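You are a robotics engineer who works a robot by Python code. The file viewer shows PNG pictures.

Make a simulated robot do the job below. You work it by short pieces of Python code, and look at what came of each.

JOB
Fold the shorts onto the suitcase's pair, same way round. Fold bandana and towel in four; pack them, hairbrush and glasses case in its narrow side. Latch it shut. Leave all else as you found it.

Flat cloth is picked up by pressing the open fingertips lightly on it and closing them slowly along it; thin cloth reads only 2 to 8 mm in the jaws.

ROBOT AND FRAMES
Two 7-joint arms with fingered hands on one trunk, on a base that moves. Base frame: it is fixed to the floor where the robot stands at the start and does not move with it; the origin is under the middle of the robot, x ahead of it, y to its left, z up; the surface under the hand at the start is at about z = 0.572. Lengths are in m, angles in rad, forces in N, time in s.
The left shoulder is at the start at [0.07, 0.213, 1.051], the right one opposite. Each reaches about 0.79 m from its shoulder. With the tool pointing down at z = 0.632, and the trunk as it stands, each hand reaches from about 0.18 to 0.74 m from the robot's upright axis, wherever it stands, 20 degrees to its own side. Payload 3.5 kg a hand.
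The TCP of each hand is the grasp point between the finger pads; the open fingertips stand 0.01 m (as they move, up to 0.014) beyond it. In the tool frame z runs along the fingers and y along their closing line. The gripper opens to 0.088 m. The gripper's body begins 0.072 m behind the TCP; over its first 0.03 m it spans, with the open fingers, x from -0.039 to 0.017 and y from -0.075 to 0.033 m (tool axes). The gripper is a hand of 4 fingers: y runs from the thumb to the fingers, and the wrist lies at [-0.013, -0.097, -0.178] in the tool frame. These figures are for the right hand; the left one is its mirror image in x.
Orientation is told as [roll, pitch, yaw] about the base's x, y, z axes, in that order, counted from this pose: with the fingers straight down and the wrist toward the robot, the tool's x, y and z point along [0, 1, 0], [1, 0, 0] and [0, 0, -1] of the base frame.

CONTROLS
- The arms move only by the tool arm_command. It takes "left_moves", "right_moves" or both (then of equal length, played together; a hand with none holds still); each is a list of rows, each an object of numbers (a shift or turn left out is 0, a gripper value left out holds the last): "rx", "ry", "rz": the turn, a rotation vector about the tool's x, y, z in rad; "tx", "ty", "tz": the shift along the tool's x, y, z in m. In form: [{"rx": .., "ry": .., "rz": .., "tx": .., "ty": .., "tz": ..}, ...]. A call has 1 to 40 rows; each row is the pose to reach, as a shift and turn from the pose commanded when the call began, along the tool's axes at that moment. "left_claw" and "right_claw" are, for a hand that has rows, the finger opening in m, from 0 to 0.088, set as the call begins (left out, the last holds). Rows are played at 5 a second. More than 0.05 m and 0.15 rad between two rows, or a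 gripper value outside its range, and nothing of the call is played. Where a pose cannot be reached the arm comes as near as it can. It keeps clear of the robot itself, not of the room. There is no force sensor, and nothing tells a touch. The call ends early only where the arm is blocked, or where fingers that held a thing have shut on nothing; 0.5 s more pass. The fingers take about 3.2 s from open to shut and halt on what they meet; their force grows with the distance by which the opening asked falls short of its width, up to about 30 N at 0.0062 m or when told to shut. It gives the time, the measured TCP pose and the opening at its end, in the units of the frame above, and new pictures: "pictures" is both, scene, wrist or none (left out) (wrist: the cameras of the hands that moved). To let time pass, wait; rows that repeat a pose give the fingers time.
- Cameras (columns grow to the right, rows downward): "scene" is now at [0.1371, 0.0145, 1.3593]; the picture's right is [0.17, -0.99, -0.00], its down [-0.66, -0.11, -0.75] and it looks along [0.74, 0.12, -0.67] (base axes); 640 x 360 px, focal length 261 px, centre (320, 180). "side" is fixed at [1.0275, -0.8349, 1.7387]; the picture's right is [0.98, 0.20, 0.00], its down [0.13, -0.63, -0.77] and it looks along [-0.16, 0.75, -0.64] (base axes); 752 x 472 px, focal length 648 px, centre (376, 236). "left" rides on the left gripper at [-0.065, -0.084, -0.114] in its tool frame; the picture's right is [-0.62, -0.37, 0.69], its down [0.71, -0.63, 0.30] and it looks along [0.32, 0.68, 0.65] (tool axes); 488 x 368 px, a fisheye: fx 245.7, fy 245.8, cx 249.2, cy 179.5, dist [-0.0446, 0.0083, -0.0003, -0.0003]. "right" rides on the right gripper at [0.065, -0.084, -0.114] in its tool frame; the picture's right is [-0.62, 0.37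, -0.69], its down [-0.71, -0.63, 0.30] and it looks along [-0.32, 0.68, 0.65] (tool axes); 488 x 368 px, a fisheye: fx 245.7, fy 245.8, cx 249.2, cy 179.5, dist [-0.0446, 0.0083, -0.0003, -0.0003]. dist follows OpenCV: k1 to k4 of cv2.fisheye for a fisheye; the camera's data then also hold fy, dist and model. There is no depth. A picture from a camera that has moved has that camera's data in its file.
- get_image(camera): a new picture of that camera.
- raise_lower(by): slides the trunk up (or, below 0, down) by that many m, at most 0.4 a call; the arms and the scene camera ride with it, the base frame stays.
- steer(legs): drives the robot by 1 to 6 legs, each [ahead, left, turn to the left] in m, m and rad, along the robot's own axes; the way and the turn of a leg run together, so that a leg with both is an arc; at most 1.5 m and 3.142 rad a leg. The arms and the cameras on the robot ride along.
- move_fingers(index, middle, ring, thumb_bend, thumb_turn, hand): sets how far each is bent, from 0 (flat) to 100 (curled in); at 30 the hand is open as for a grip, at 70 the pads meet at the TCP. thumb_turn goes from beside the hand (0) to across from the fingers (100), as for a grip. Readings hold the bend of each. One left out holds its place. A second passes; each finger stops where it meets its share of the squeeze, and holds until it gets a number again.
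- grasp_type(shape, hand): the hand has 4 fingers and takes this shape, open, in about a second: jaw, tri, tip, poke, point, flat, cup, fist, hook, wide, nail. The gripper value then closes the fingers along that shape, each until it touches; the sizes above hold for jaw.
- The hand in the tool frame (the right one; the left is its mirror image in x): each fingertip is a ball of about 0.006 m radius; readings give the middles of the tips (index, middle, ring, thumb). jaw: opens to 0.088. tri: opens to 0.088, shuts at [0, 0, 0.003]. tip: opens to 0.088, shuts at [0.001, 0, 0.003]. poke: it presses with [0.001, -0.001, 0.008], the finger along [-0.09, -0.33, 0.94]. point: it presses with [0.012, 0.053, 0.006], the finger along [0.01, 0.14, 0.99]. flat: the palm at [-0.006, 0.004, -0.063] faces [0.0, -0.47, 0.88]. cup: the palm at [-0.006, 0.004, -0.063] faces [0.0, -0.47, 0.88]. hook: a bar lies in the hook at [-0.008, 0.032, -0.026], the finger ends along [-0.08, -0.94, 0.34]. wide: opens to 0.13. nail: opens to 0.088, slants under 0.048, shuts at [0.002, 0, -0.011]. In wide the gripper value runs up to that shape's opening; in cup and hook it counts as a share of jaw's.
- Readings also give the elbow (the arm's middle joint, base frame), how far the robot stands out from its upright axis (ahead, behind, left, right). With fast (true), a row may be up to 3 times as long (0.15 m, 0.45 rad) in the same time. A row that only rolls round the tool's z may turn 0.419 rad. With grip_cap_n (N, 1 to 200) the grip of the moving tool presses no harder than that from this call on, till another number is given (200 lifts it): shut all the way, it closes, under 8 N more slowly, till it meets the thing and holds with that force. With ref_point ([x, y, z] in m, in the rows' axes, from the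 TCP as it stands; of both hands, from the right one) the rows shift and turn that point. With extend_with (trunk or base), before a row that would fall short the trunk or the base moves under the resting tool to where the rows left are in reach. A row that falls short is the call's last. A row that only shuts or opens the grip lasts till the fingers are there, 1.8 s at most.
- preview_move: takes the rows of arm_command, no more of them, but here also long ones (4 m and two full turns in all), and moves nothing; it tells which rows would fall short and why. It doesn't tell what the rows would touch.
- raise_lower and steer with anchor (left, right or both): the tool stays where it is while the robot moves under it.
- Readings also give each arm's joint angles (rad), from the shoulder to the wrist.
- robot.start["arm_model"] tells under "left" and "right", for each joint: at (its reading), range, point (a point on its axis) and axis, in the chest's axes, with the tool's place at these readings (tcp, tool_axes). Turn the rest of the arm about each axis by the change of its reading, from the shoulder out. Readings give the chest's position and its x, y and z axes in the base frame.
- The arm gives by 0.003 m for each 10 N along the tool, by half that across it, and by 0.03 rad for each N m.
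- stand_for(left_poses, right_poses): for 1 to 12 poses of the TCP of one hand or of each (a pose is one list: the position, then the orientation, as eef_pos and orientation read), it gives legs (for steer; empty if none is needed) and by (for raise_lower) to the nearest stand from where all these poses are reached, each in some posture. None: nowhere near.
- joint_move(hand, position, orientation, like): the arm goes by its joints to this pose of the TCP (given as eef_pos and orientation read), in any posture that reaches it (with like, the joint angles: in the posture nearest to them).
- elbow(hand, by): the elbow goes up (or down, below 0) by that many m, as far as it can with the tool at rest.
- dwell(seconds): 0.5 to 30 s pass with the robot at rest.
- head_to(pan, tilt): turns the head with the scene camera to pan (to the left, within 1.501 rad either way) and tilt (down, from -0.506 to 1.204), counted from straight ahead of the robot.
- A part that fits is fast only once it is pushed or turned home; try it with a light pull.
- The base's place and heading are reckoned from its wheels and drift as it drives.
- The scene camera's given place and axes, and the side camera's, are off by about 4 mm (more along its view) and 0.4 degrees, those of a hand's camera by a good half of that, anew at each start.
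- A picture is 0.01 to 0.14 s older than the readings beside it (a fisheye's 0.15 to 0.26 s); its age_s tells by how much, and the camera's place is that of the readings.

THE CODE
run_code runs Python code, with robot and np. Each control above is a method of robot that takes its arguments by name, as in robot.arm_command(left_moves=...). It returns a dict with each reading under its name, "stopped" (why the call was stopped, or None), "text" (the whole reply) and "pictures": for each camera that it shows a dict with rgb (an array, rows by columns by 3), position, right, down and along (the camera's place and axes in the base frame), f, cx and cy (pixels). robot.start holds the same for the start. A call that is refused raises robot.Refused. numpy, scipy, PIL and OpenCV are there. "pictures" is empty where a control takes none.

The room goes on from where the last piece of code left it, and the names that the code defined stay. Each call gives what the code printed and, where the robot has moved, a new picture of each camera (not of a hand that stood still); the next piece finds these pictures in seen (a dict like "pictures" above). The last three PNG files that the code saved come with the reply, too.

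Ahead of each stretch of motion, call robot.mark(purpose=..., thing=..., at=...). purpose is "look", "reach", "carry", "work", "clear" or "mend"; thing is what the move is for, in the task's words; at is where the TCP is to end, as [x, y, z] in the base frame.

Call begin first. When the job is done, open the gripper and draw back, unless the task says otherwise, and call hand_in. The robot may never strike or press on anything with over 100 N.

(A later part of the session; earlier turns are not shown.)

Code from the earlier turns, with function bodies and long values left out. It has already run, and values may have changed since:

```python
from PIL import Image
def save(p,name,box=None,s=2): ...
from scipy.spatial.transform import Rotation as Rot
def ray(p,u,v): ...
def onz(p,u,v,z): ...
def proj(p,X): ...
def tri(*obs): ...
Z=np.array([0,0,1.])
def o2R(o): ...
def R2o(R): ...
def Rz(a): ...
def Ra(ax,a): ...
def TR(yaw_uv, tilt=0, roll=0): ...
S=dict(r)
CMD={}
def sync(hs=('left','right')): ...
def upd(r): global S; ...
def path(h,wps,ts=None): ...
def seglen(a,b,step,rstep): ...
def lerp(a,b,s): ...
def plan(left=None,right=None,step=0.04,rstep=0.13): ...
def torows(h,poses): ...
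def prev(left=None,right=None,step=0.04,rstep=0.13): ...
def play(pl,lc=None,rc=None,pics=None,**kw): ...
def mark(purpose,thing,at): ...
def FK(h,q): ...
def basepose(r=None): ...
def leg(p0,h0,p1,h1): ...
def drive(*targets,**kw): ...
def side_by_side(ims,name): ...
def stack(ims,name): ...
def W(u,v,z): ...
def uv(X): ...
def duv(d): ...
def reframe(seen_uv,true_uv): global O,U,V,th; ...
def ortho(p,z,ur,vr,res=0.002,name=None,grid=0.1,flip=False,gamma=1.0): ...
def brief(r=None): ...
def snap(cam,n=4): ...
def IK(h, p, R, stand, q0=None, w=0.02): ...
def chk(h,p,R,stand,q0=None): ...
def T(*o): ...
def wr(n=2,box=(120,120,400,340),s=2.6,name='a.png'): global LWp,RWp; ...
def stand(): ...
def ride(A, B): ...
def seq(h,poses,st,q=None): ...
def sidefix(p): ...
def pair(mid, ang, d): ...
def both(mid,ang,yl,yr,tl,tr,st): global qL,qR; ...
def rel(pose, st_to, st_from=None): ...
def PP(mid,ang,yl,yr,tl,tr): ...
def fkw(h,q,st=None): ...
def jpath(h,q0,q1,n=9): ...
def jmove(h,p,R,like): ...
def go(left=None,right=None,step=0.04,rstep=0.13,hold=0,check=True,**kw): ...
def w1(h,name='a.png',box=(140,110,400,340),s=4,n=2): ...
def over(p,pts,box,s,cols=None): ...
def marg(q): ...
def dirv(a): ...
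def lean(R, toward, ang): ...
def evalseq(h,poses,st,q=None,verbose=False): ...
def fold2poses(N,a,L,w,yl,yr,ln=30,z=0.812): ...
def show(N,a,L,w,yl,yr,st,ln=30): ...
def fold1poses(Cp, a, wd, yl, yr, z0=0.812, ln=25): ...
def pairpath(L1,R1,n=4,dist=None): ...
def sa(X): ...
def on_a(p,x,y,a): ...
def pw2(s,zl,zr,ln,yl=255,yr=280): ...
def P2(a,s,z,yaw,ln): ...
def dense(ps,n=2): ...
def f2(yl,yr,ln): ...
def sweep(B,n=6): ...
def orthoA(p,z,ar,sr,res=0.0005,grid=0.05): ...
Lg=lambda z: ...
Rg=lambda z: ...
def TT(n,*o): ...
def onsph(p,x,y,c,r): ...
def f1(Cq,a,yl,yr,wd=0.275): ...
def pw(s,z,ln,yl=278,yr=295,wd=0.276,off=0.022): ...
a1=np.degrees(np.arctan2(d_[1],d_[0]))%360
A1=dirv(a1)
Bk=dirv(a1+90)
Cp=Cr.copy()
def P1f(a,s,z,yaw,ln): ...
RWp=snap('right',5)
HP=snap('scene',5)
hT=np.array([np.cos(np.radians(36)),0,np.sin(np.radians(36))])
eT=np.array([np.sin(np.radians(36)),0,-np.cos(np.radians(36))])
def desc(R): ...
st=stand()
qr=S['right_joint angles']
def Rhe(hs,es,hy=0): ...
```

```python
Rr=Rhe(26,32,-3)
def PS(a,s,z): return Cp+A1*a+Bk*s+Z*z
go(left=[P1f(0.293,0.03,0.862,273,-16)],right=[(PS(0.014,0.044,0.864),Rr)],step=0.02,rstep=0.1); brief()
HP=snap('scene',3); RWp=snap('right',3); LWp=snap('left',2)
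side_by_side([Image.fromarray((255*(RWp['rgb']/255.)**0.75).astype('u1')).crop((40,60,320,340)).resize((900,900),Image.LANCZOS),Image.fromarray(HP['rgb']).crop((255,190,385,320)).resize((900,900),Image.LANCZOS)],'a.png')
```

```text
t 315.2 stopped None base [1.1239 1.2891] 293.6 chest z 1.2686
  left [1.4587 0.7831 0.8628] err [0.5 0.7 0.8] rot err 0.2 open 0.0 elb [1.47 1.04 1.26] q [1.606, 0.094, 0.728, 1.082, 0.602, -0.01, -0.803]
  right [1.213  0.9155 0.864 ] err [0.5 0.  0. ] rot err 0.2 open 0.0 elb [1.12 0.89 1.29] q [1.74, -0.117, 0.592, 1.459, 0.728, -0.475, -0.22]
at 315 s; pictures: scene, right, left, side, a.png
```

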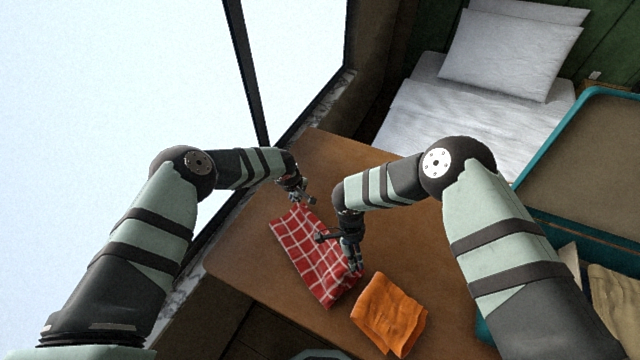

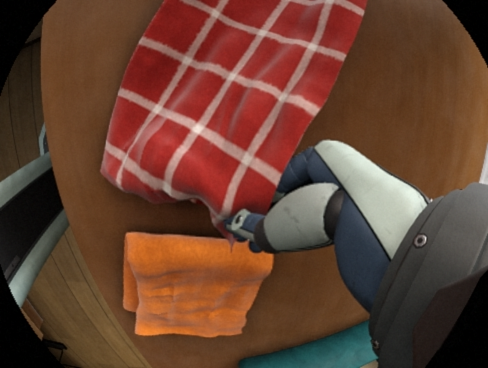

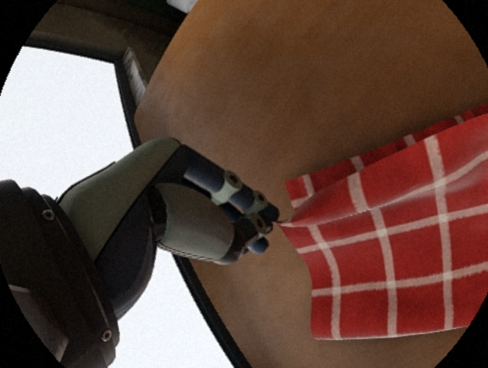

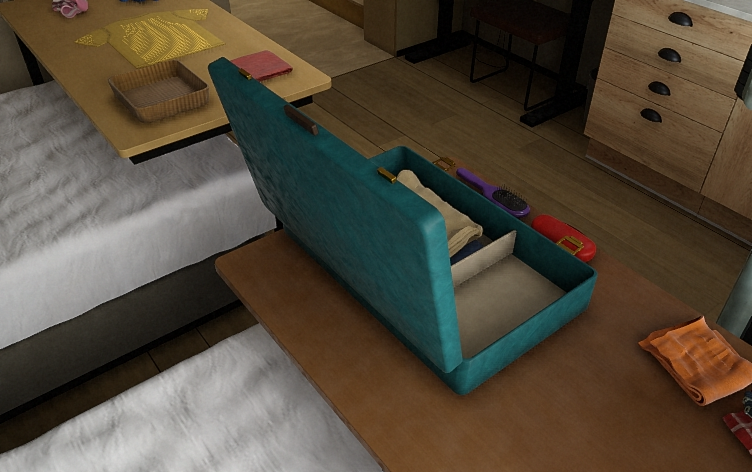

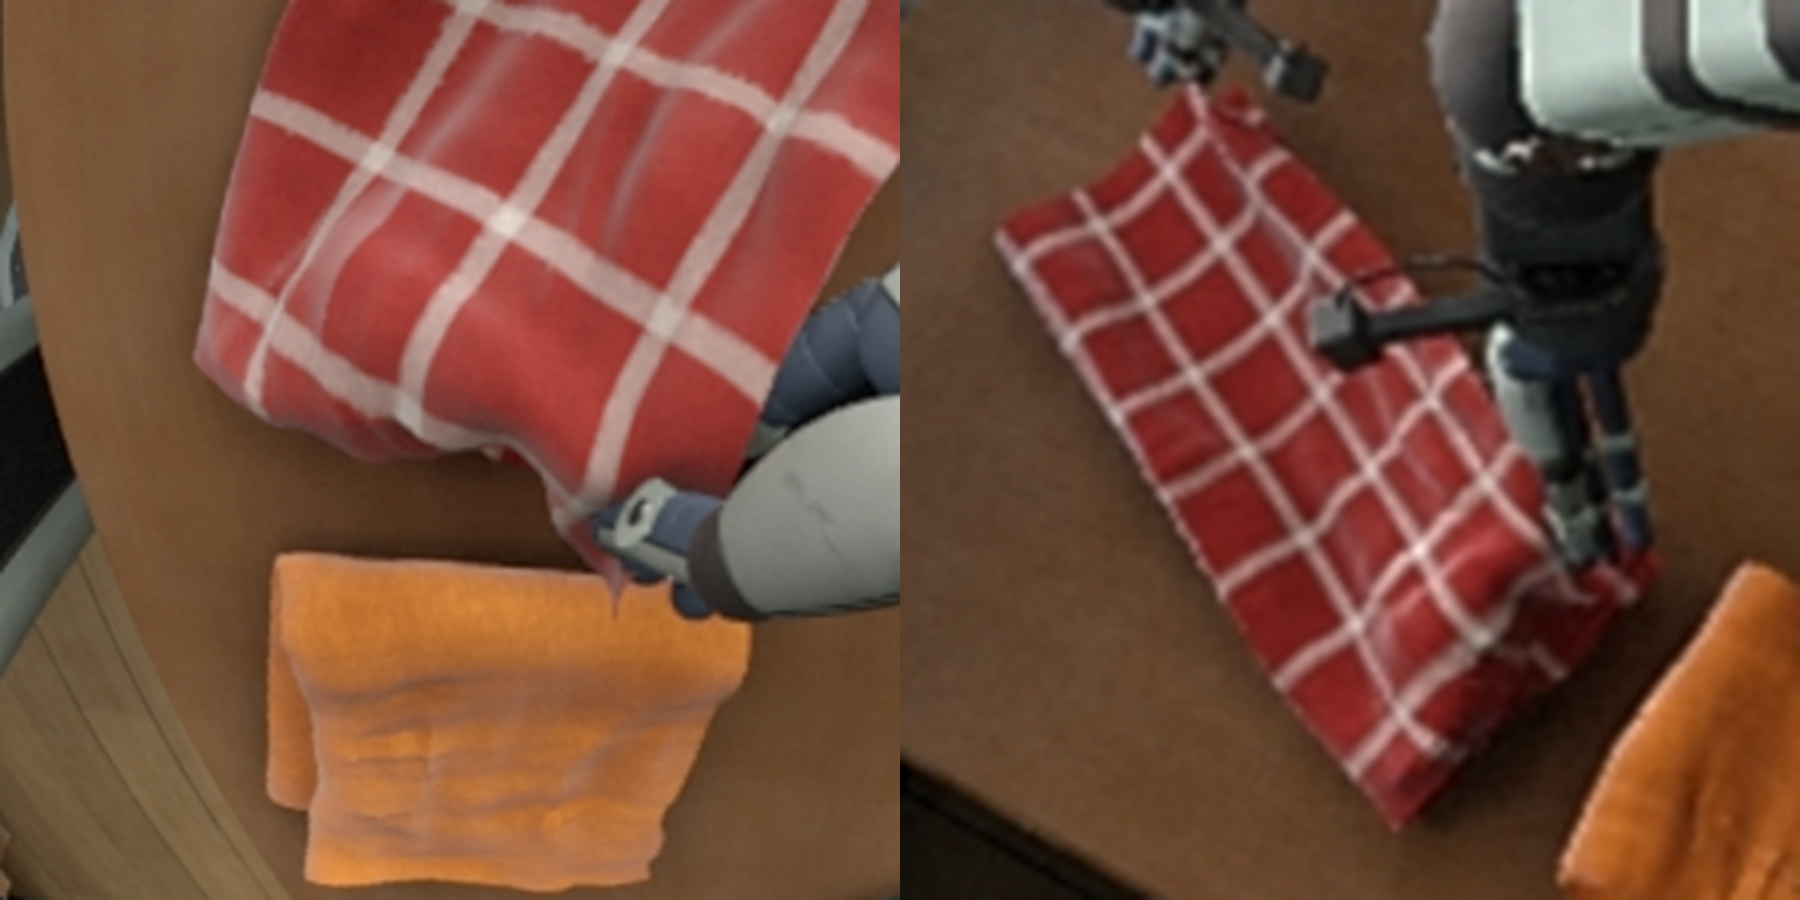

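```python
Lw=[P1f(0.285,0.004,0.843,272,-16),P1f(0.297,0.007,0.820,272,-16)]; Rw=[(PS(0.006,0.024,0.849),Rr),(PS(0.019,0.027,0.832),Rr)]
go(left=Lw,right=Rw,step=0.012); brief()
HP=snap('scene',3); RWp=snap('right',3); LWp=snap('left',2)
side_by_side([Image.fromarray((255*(RWp['rgb']/255.)**0.75).astype('u1')).crop((20,40,320,340)).resize((900,900),Image.LANCZOS),Image.fromarray(HP['rgb']).crop((255,190,385,320)).resize((900,900),Image.LANCZOS)],'a.png')
save((255*(LWp['rgb']/255.)**0.75).astype('u1'),'b.png',box=(200,60,488,368),s=3)
```

```text
t 317.8 stopped None base [1.1239 1.2891] 293.6 chest z 1.2686
  left [1.452  0.7597 0.8203] err [ 0.1 -0.2  0.3] rot err 0.3 open 0.0 elb [1.43 1.03 1.2 ] q [1.422, -0.052, 0.665, 0.709, 0.546, -0.155, -0.855]
  right [1.2092 0.8974 0.8321] err [-0.6 -0.6  0.1] rot err 0.2 open 0.0 elb [1.12 0.89 1.26] q [1.642, -0.136, 0.522, 1.316, 0.693, -0.499, -0.278]
at 318 s; pictures: scene, right, left, side, a.png, b.png
```

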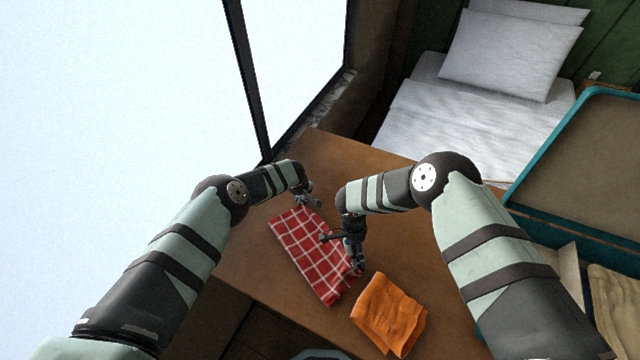

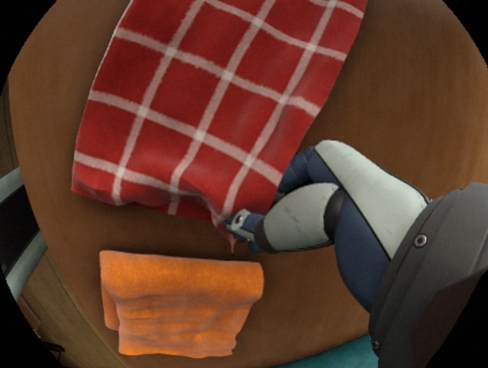

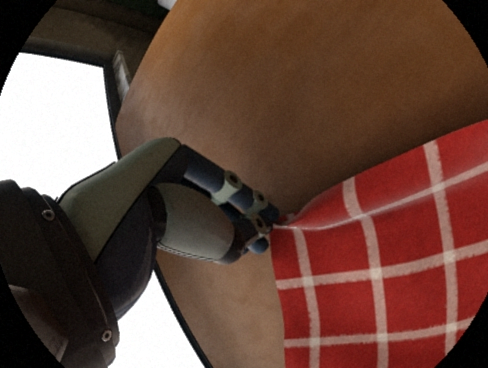

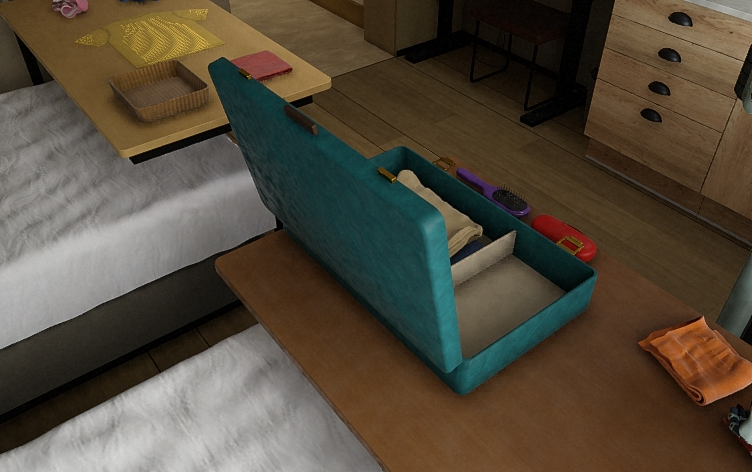

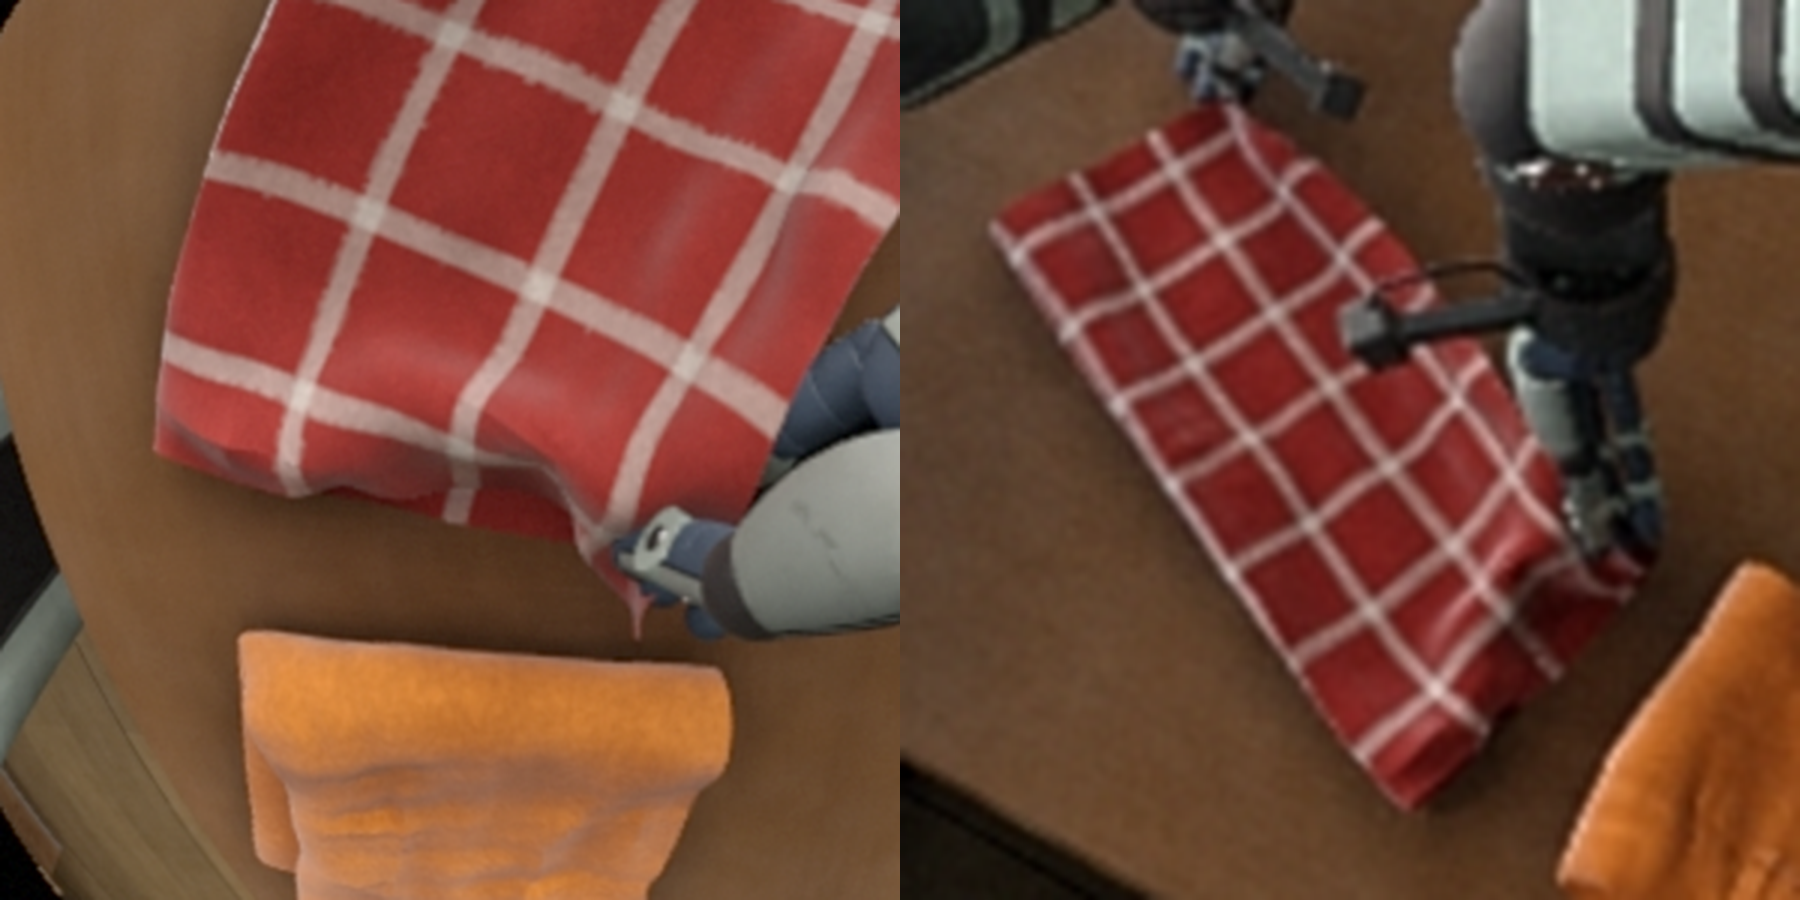

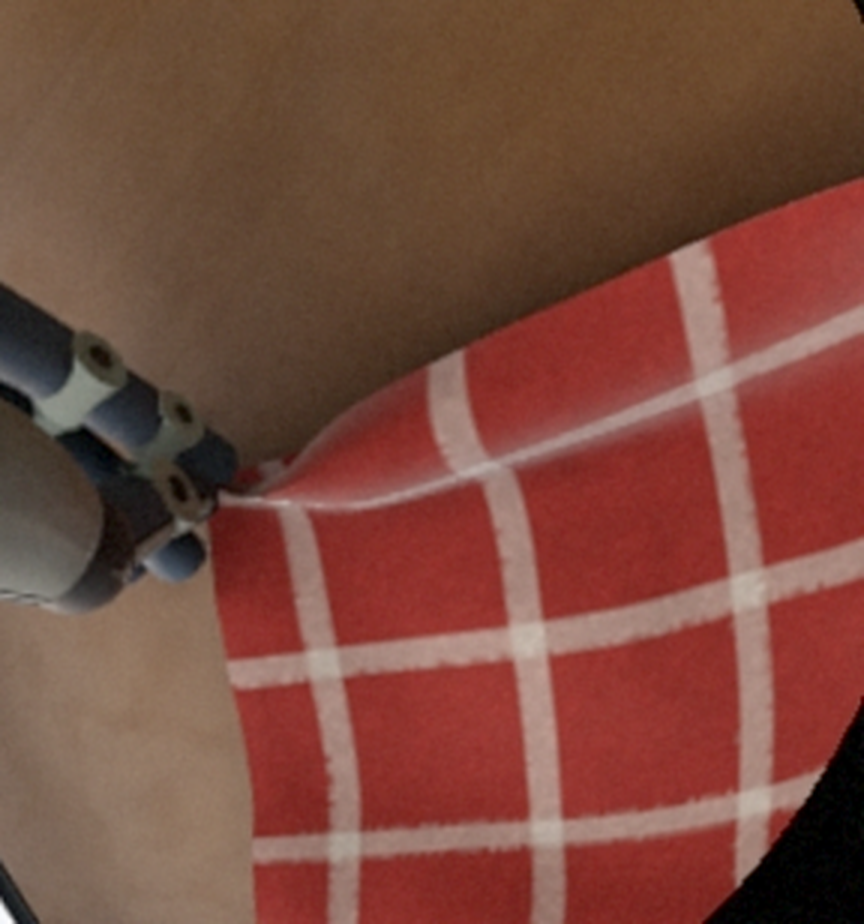

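```python
SP=sidefix(snap('side',6)); HP=snap('scene',6)
side_by_side([orthoA(p,0.805,(-0.06,0.36),(-0.08,0.2),0.0007) for p in (HP,LWp,RWp)],'a.png')
side_by_side([Image.fromarray((255*(SP['rgb']/255.)**0.7).astype('u1')).crop((702,392,752,472)).resize((500,800),Image.LANCZOS),Image.fromarray((255*(snap('left',6)['rgb']/255.)**0.7).astype('u1')).crop((240,180,340,280)).resize((900,900),Image.LANCZOS)],'b.png')
```

```text
at 318 s; pictures: a.png, b.png
```

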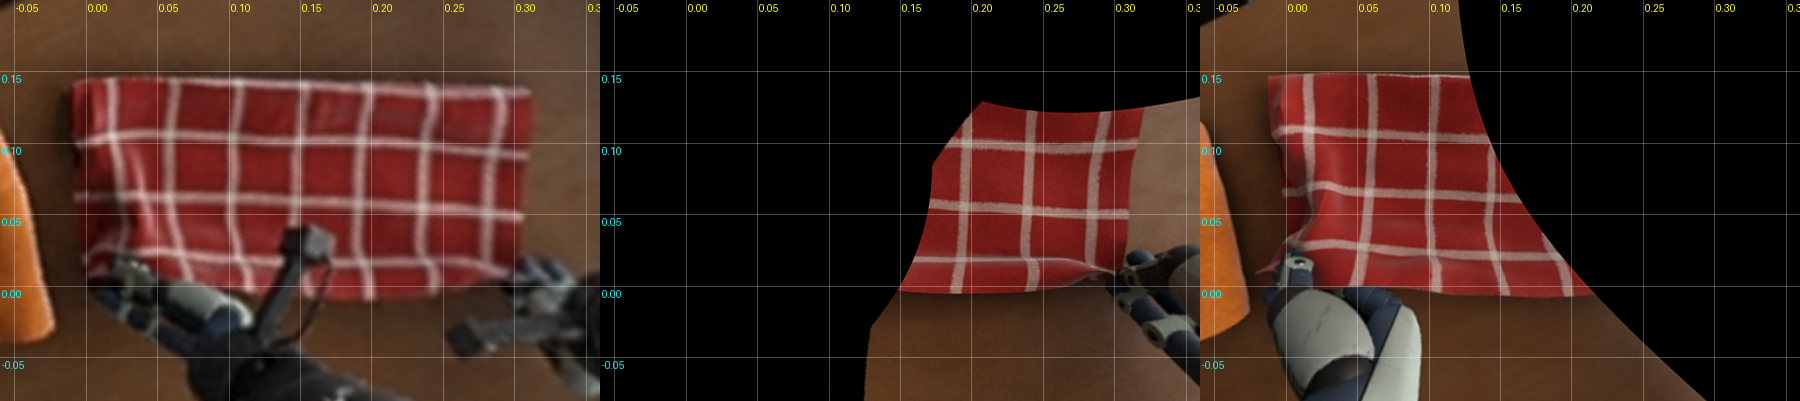

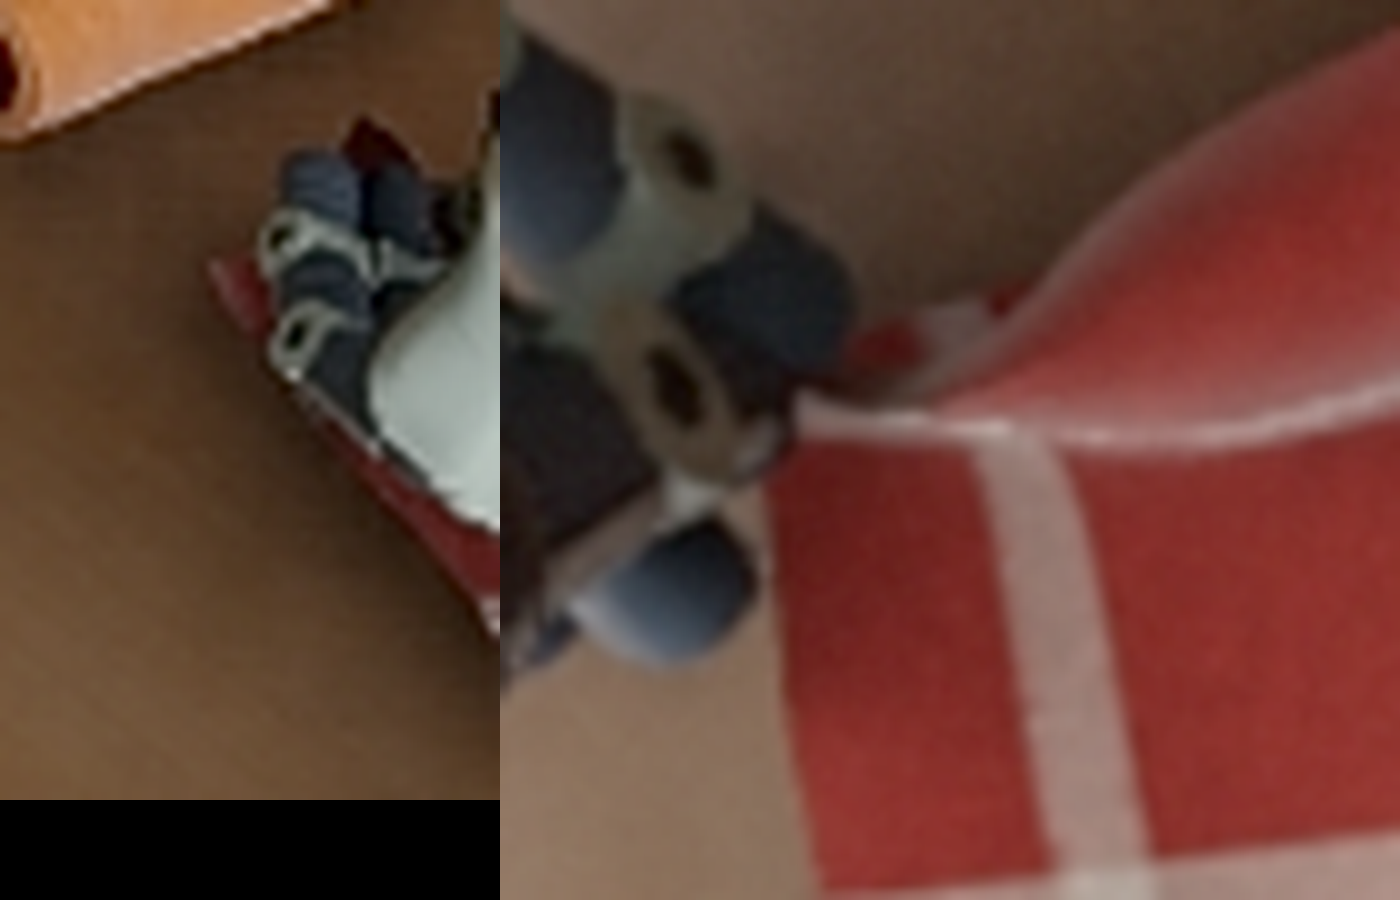

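```python
go(left=[P1f(0.299,0.024,0.821,270,-2)],step=0.008,rstep=0.08); brief()
LWp=snap('left',4); HP=snap('scene',4)
side_by_side([Image.fromarray((255*(LWp['rgb']/255.)**0.7).astype('u1')).crop((230,150,380,300)).resize((900,900),Image.LANCZOS),orthoA(HP,0.805,(-0.06,0.36),(-0.08,0.2),0.0005)],'a.png')
```

```text
t 319.2 stopped None base [1.1239 1.2891] 293.6 chest z 1.2683
  left [1.4618 0.7749 0.8209] err [ 0.8  0.5 -0.1] rot err 0.3 open 0.0 elb [1.51 1.07 1.22] q [1.473, 0.237, 0.737, 1.114, 0.253, 0.134, -0.925]
  right [1.2092 0.8972 0.8323] err [-0.6 -0.7  0.3] rot err 0.2 open 0.0 elb [1.12 0.89 1.26] q [1.644, -0.136, 0.522, 1.316, 0.693, -0.499, -0.278]
at 319 s; pictures: scene, left, side, a.png
```

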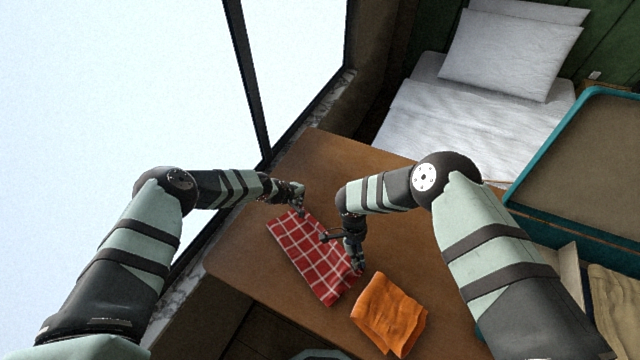

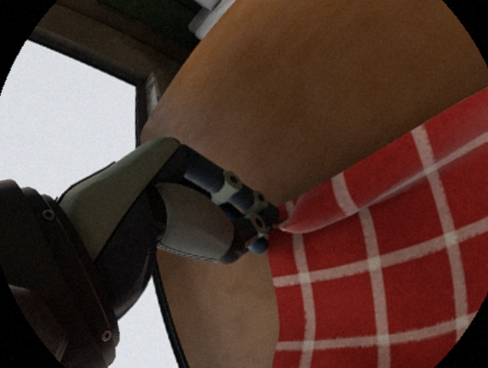

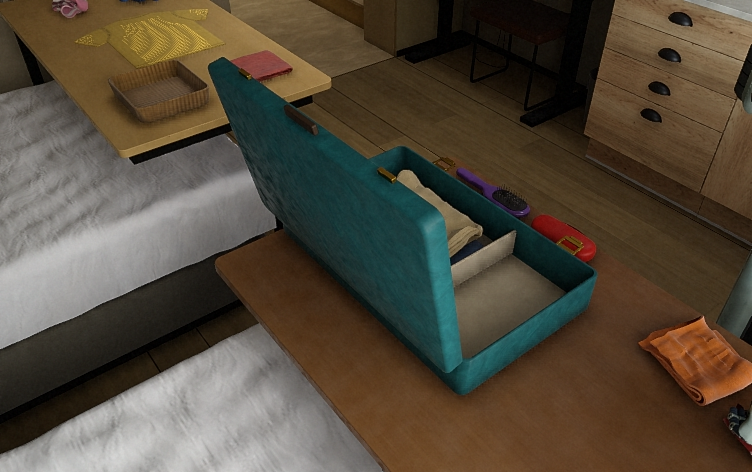

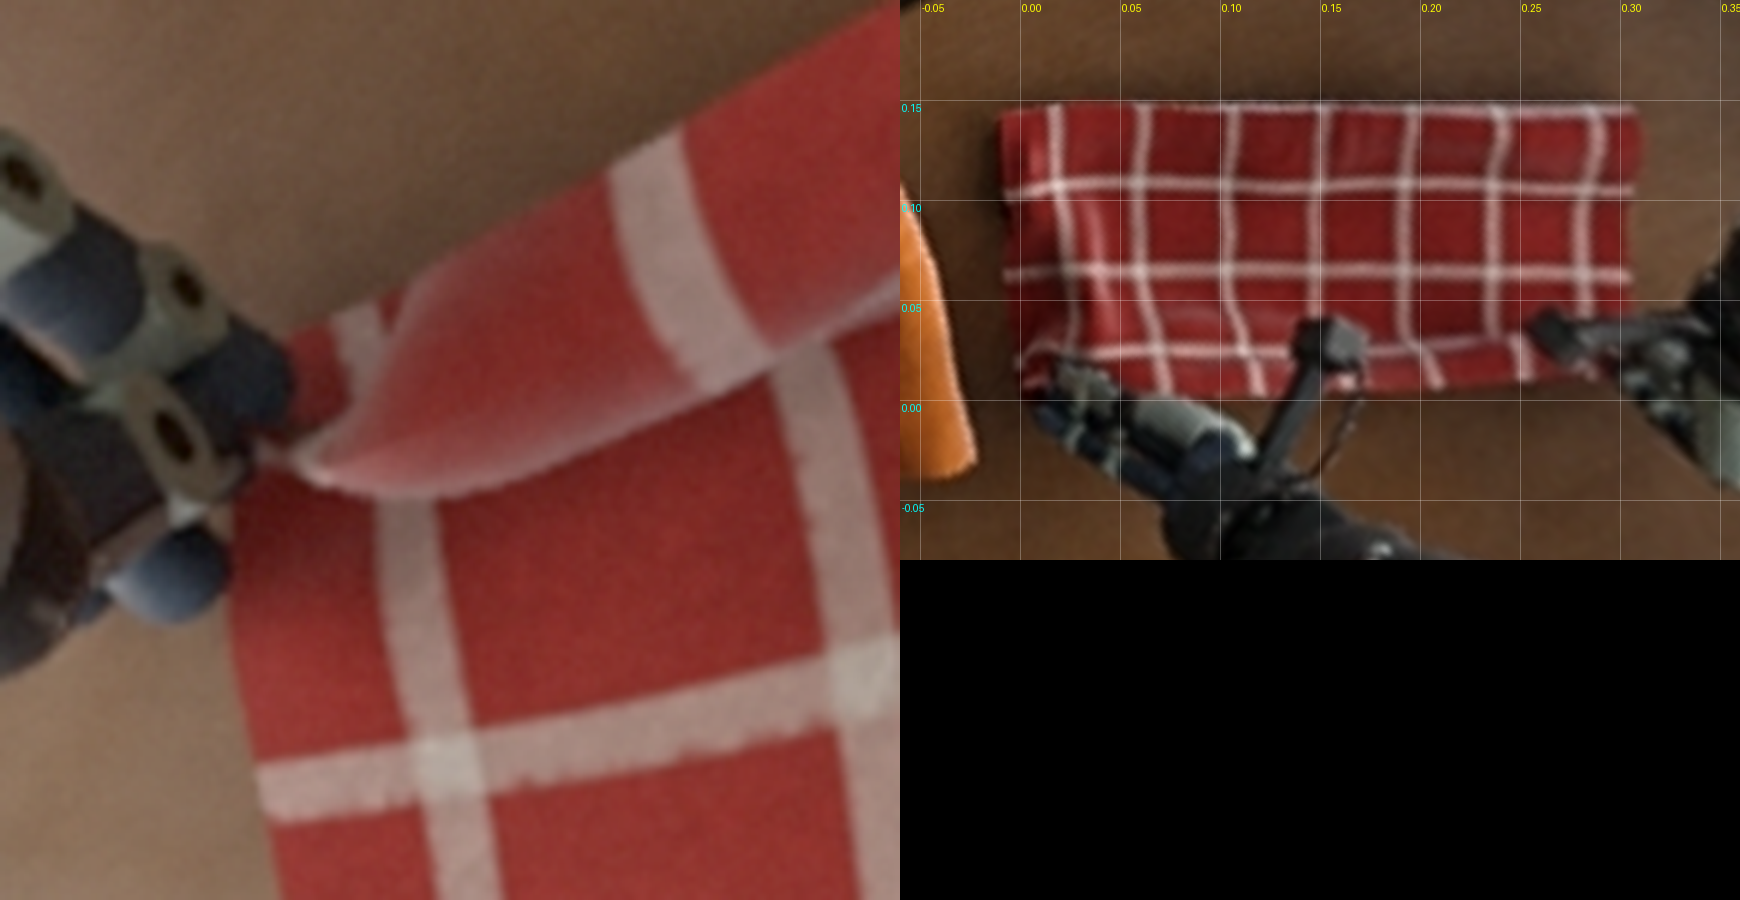

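```python
Ro=[(PS(0.02,-0.012,0.836),Rr),(PS(0.03,-0.04,0.875),lerp((PS(0,0,0),Rr),(PS(0,0,0),TR(310)),0.5)[1])]
Lo=[P1f(0.302,0.008,0.836,270,-2),P1f(0.305,0.0,0.88,275,0)]
mark('clear','towel',Ro[-1][0])
go(left=[CMD['left']],right=[CMD['right']],lc=0.032,rc=0.022,hold=3)
go(left=Lo,right=Ro,step=0.018); brief()
HP=snap('scene',4); RWp=snap('right',3); LWp=snap('left',3)
side_by_side([Image.fromarray((255*(p['rgb']/255.)**0.75).astype('u1')).resize((854,644),Image.LANCZOS) for p in (LWp,RWp)],'a.png')
side_by_side([orthoA(p,0.805,(-0.06,0.36),(-0.08,0.2),0.0007) for p in (HP,LWp,RWp)],'b.png')
```

```text
t 323.2 stopped None base [1.1239 1.2891] 293.6 chest z 1.2682
  left [1.4572 0.7512 0.8807] err [1.1 1.  0.7] rot err 0.2 open 0.0304 elb [1.51 1.06 1.26] q [1.602, 0.239, 0.785, 1.201, 0.367, 0.171, -0.806]
  right [1.1897 0.8318 0.8754] err [-1.  -0.9  0.4] rot err 0.2 open 0.0217 elb [1.04 0.86 1.33] q [1.881, 0.148, 0.52, 1.751, 0.515, 0.052, -0.314]
at 323 s; pictures: scene, right, left, side, a.png, b.png
```

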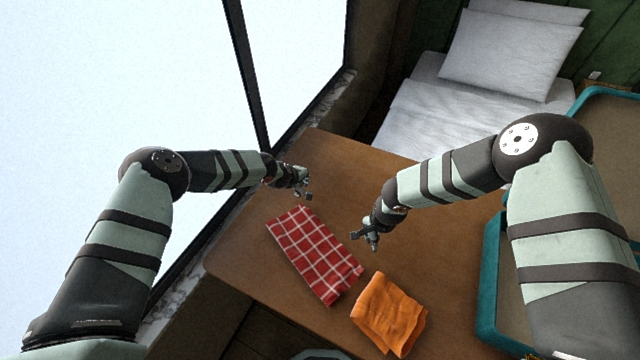

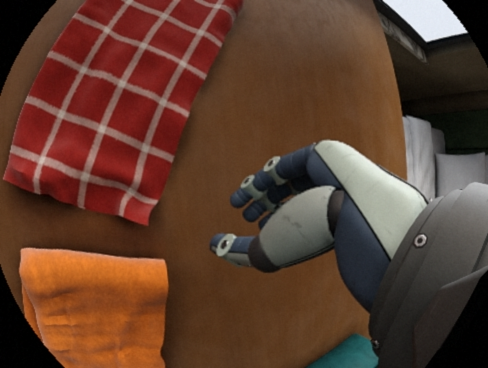

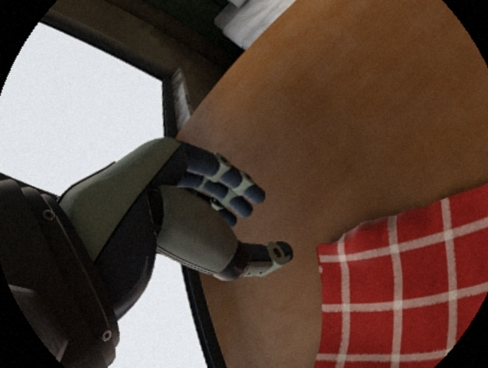

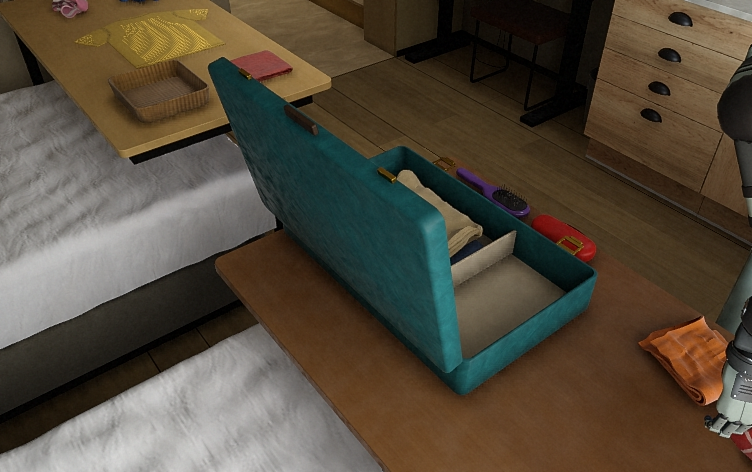

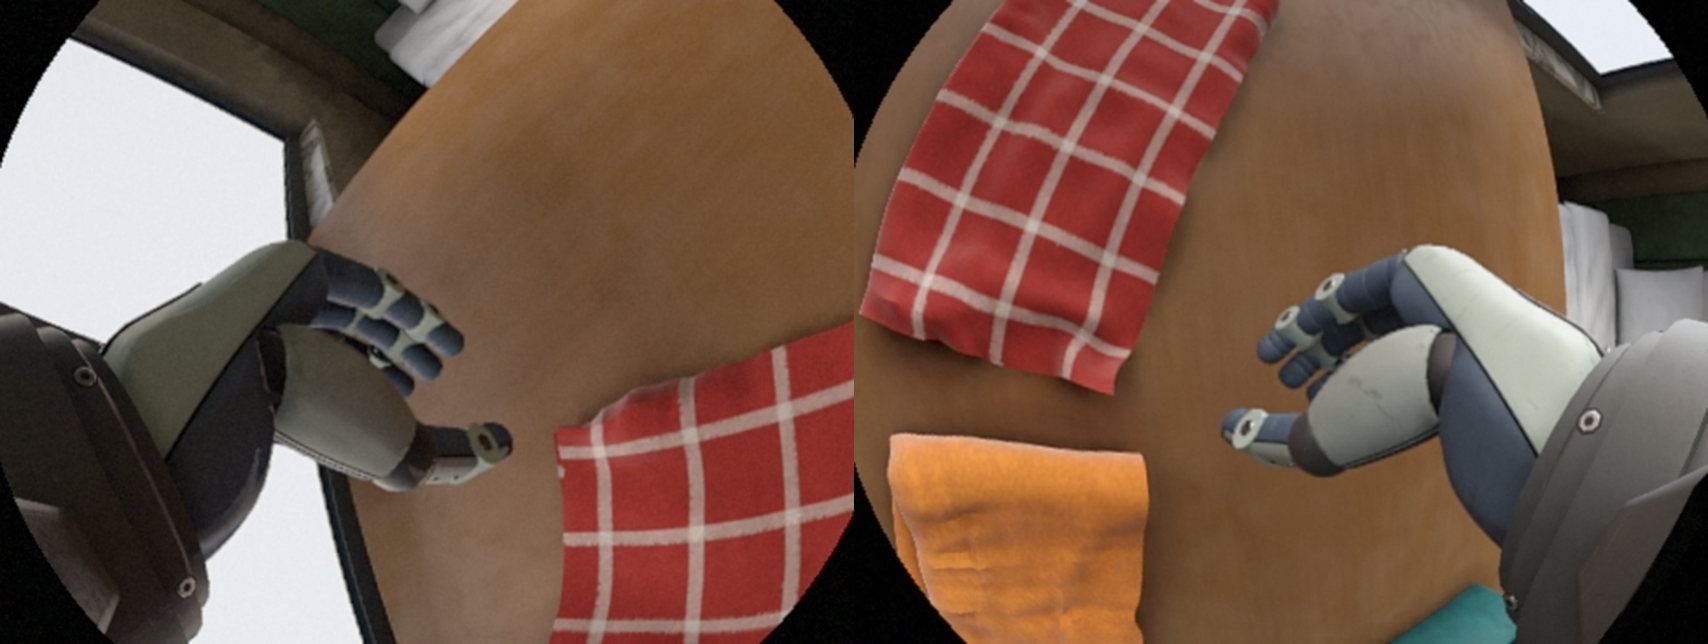

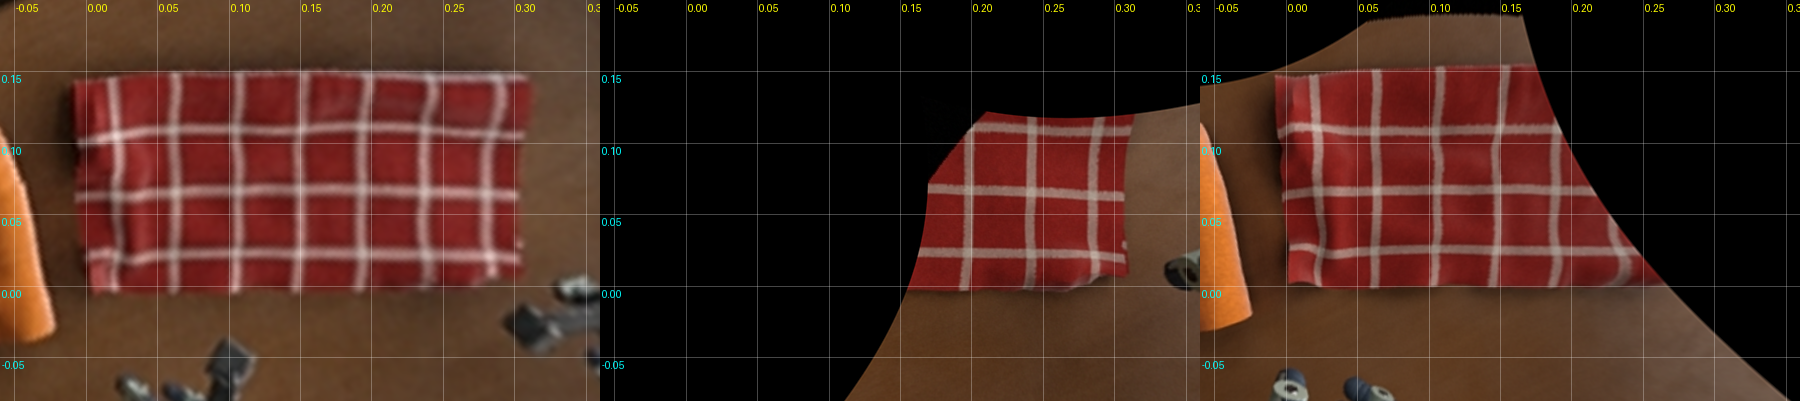

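```python
b=uv(Cp+A1*-0.28+Bk*0.265); B=(b[0],b[1],a1-17); print(B); sweep(B,3)
mark('reach','towel',P2(0.28,0.036,0.81,20,0)[0])
r=drive(B)
HP=snap('scene',4); RWp=snap('right',3); LWp=snap('left',3)
side_by_side([orthoA(p,0.805,(-0.08,0.36),(-0.08,0.22),0.0007) for p in (HP,LWp,RWp)],'b.png')
```

```text
(np.float64(1.0427425403622064), np.float64(1.2416757385377086), np.float64(317.43029494518214))
[1.12 1.29] [1.46 0.75 0.88] [1.19 0.83 0.88] [1.51 1.06 1.26] [1.04 0.86 1.33]
[1.09 1.28] [1.5  0.79 0.88] [1.22 0.83 0.88] [1.51 1.11 1.26] [1.07 0.85 1.33]
[1.07 1.26] [1.54 0.84 0.88] [1.26 0.84 0.88] [1.5  1.15 1.26] [1.11 0.83 1.33]
[1.04 1.24] [1.57 0.88 0.88] [1.29 0.85 0.88] [1.49 1.19 1.26] [1.14 0.82 1.33]
[[-0.009 -0.094  0.416]]
t 325.0 stopped None base [1.043  1.2461] 317.5 chest z 1.2691
  left [1.5659 0.8877 0.8803] err [0. 0. 0.] rot err 0.0 open 0.0304 elb [1.49 1.19 1.26] q [1.599, 0.237, 0.785, 1.197, 0.365, 0.171, -0.806]
  right [1.2894 0.8532 0.8752] err [0. 0. 0.] rot err 0.0 open 0.0217 elb [1.14 0.82 1.33] q [1.876, 0.148, 0.522, 1.747, 0.518, 0.051, -0.316]
at 325 s; pictures: scene, right, left, side, b.png
```

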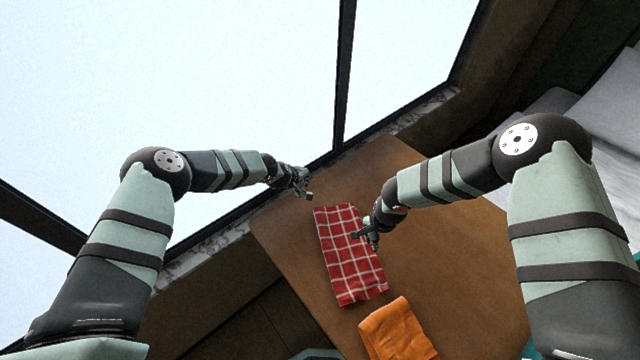

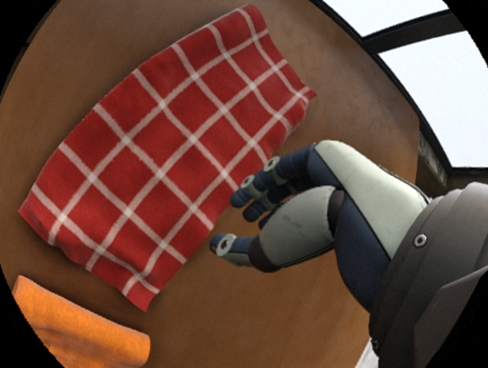

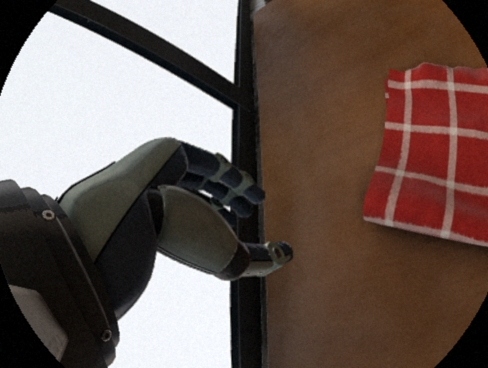

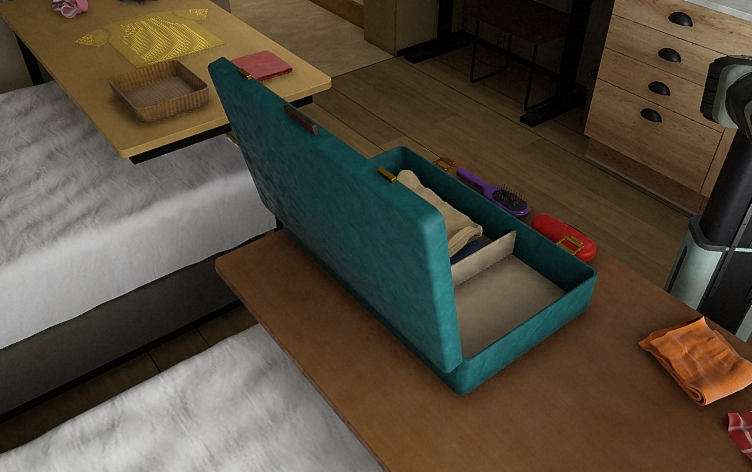

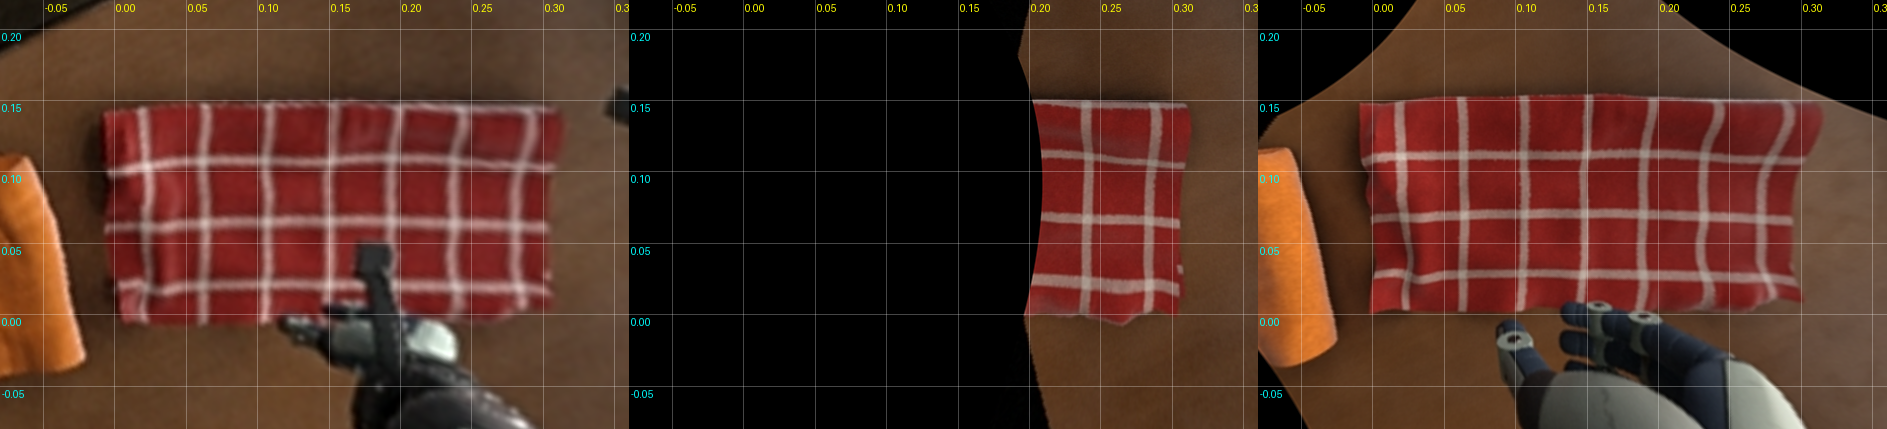

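```python
Lg=lambda z:P2(0.279,0.123,z,-38,0); Rg=lambda z:P2(0.270,0.038,z,20,0)
go(left=[P2(0.31,0.145,0.862,-39,-1),Lg(0.835)],right=[P2(0.24,0.022,0.864,12,-8),Rg(0.832)],lc=0.046,rc=0.046,step=0.035); brief()
wr(2,box=(130,120,400,340),s=3,name='a.png')
side_by_side([orthoA(p,z,(0.15,0.37),(-0.05,0.2),0.0004) for p,z in ((LWp,0.808),(RWp,0.804))],'b.png')
```

```text
t 327.3 stopped None base [1.0429 1.246 ] 317.5 chest z 1.2689
  left [1.4853 0.8714 0.8354] err [-0.4 -0.9  0.4] rot err 0.0 open 0.0459 elb [1.46 1.16 1.23] q [1.504, 0.113, 0.784, 1.243, 0.358, 0.325, -0.749]
  right [1.4411 0.7996 0.8324] err [0.2 0.1 0.4] rot err 0.3 open 0.045 elb [1.16 0.83 1.24] q [1.571, 0.082, 0.45, 1.148, -0.01, 0.049, -0.831]
at 327 s; pictures: scene, right, left, side, a.png, b.png
```

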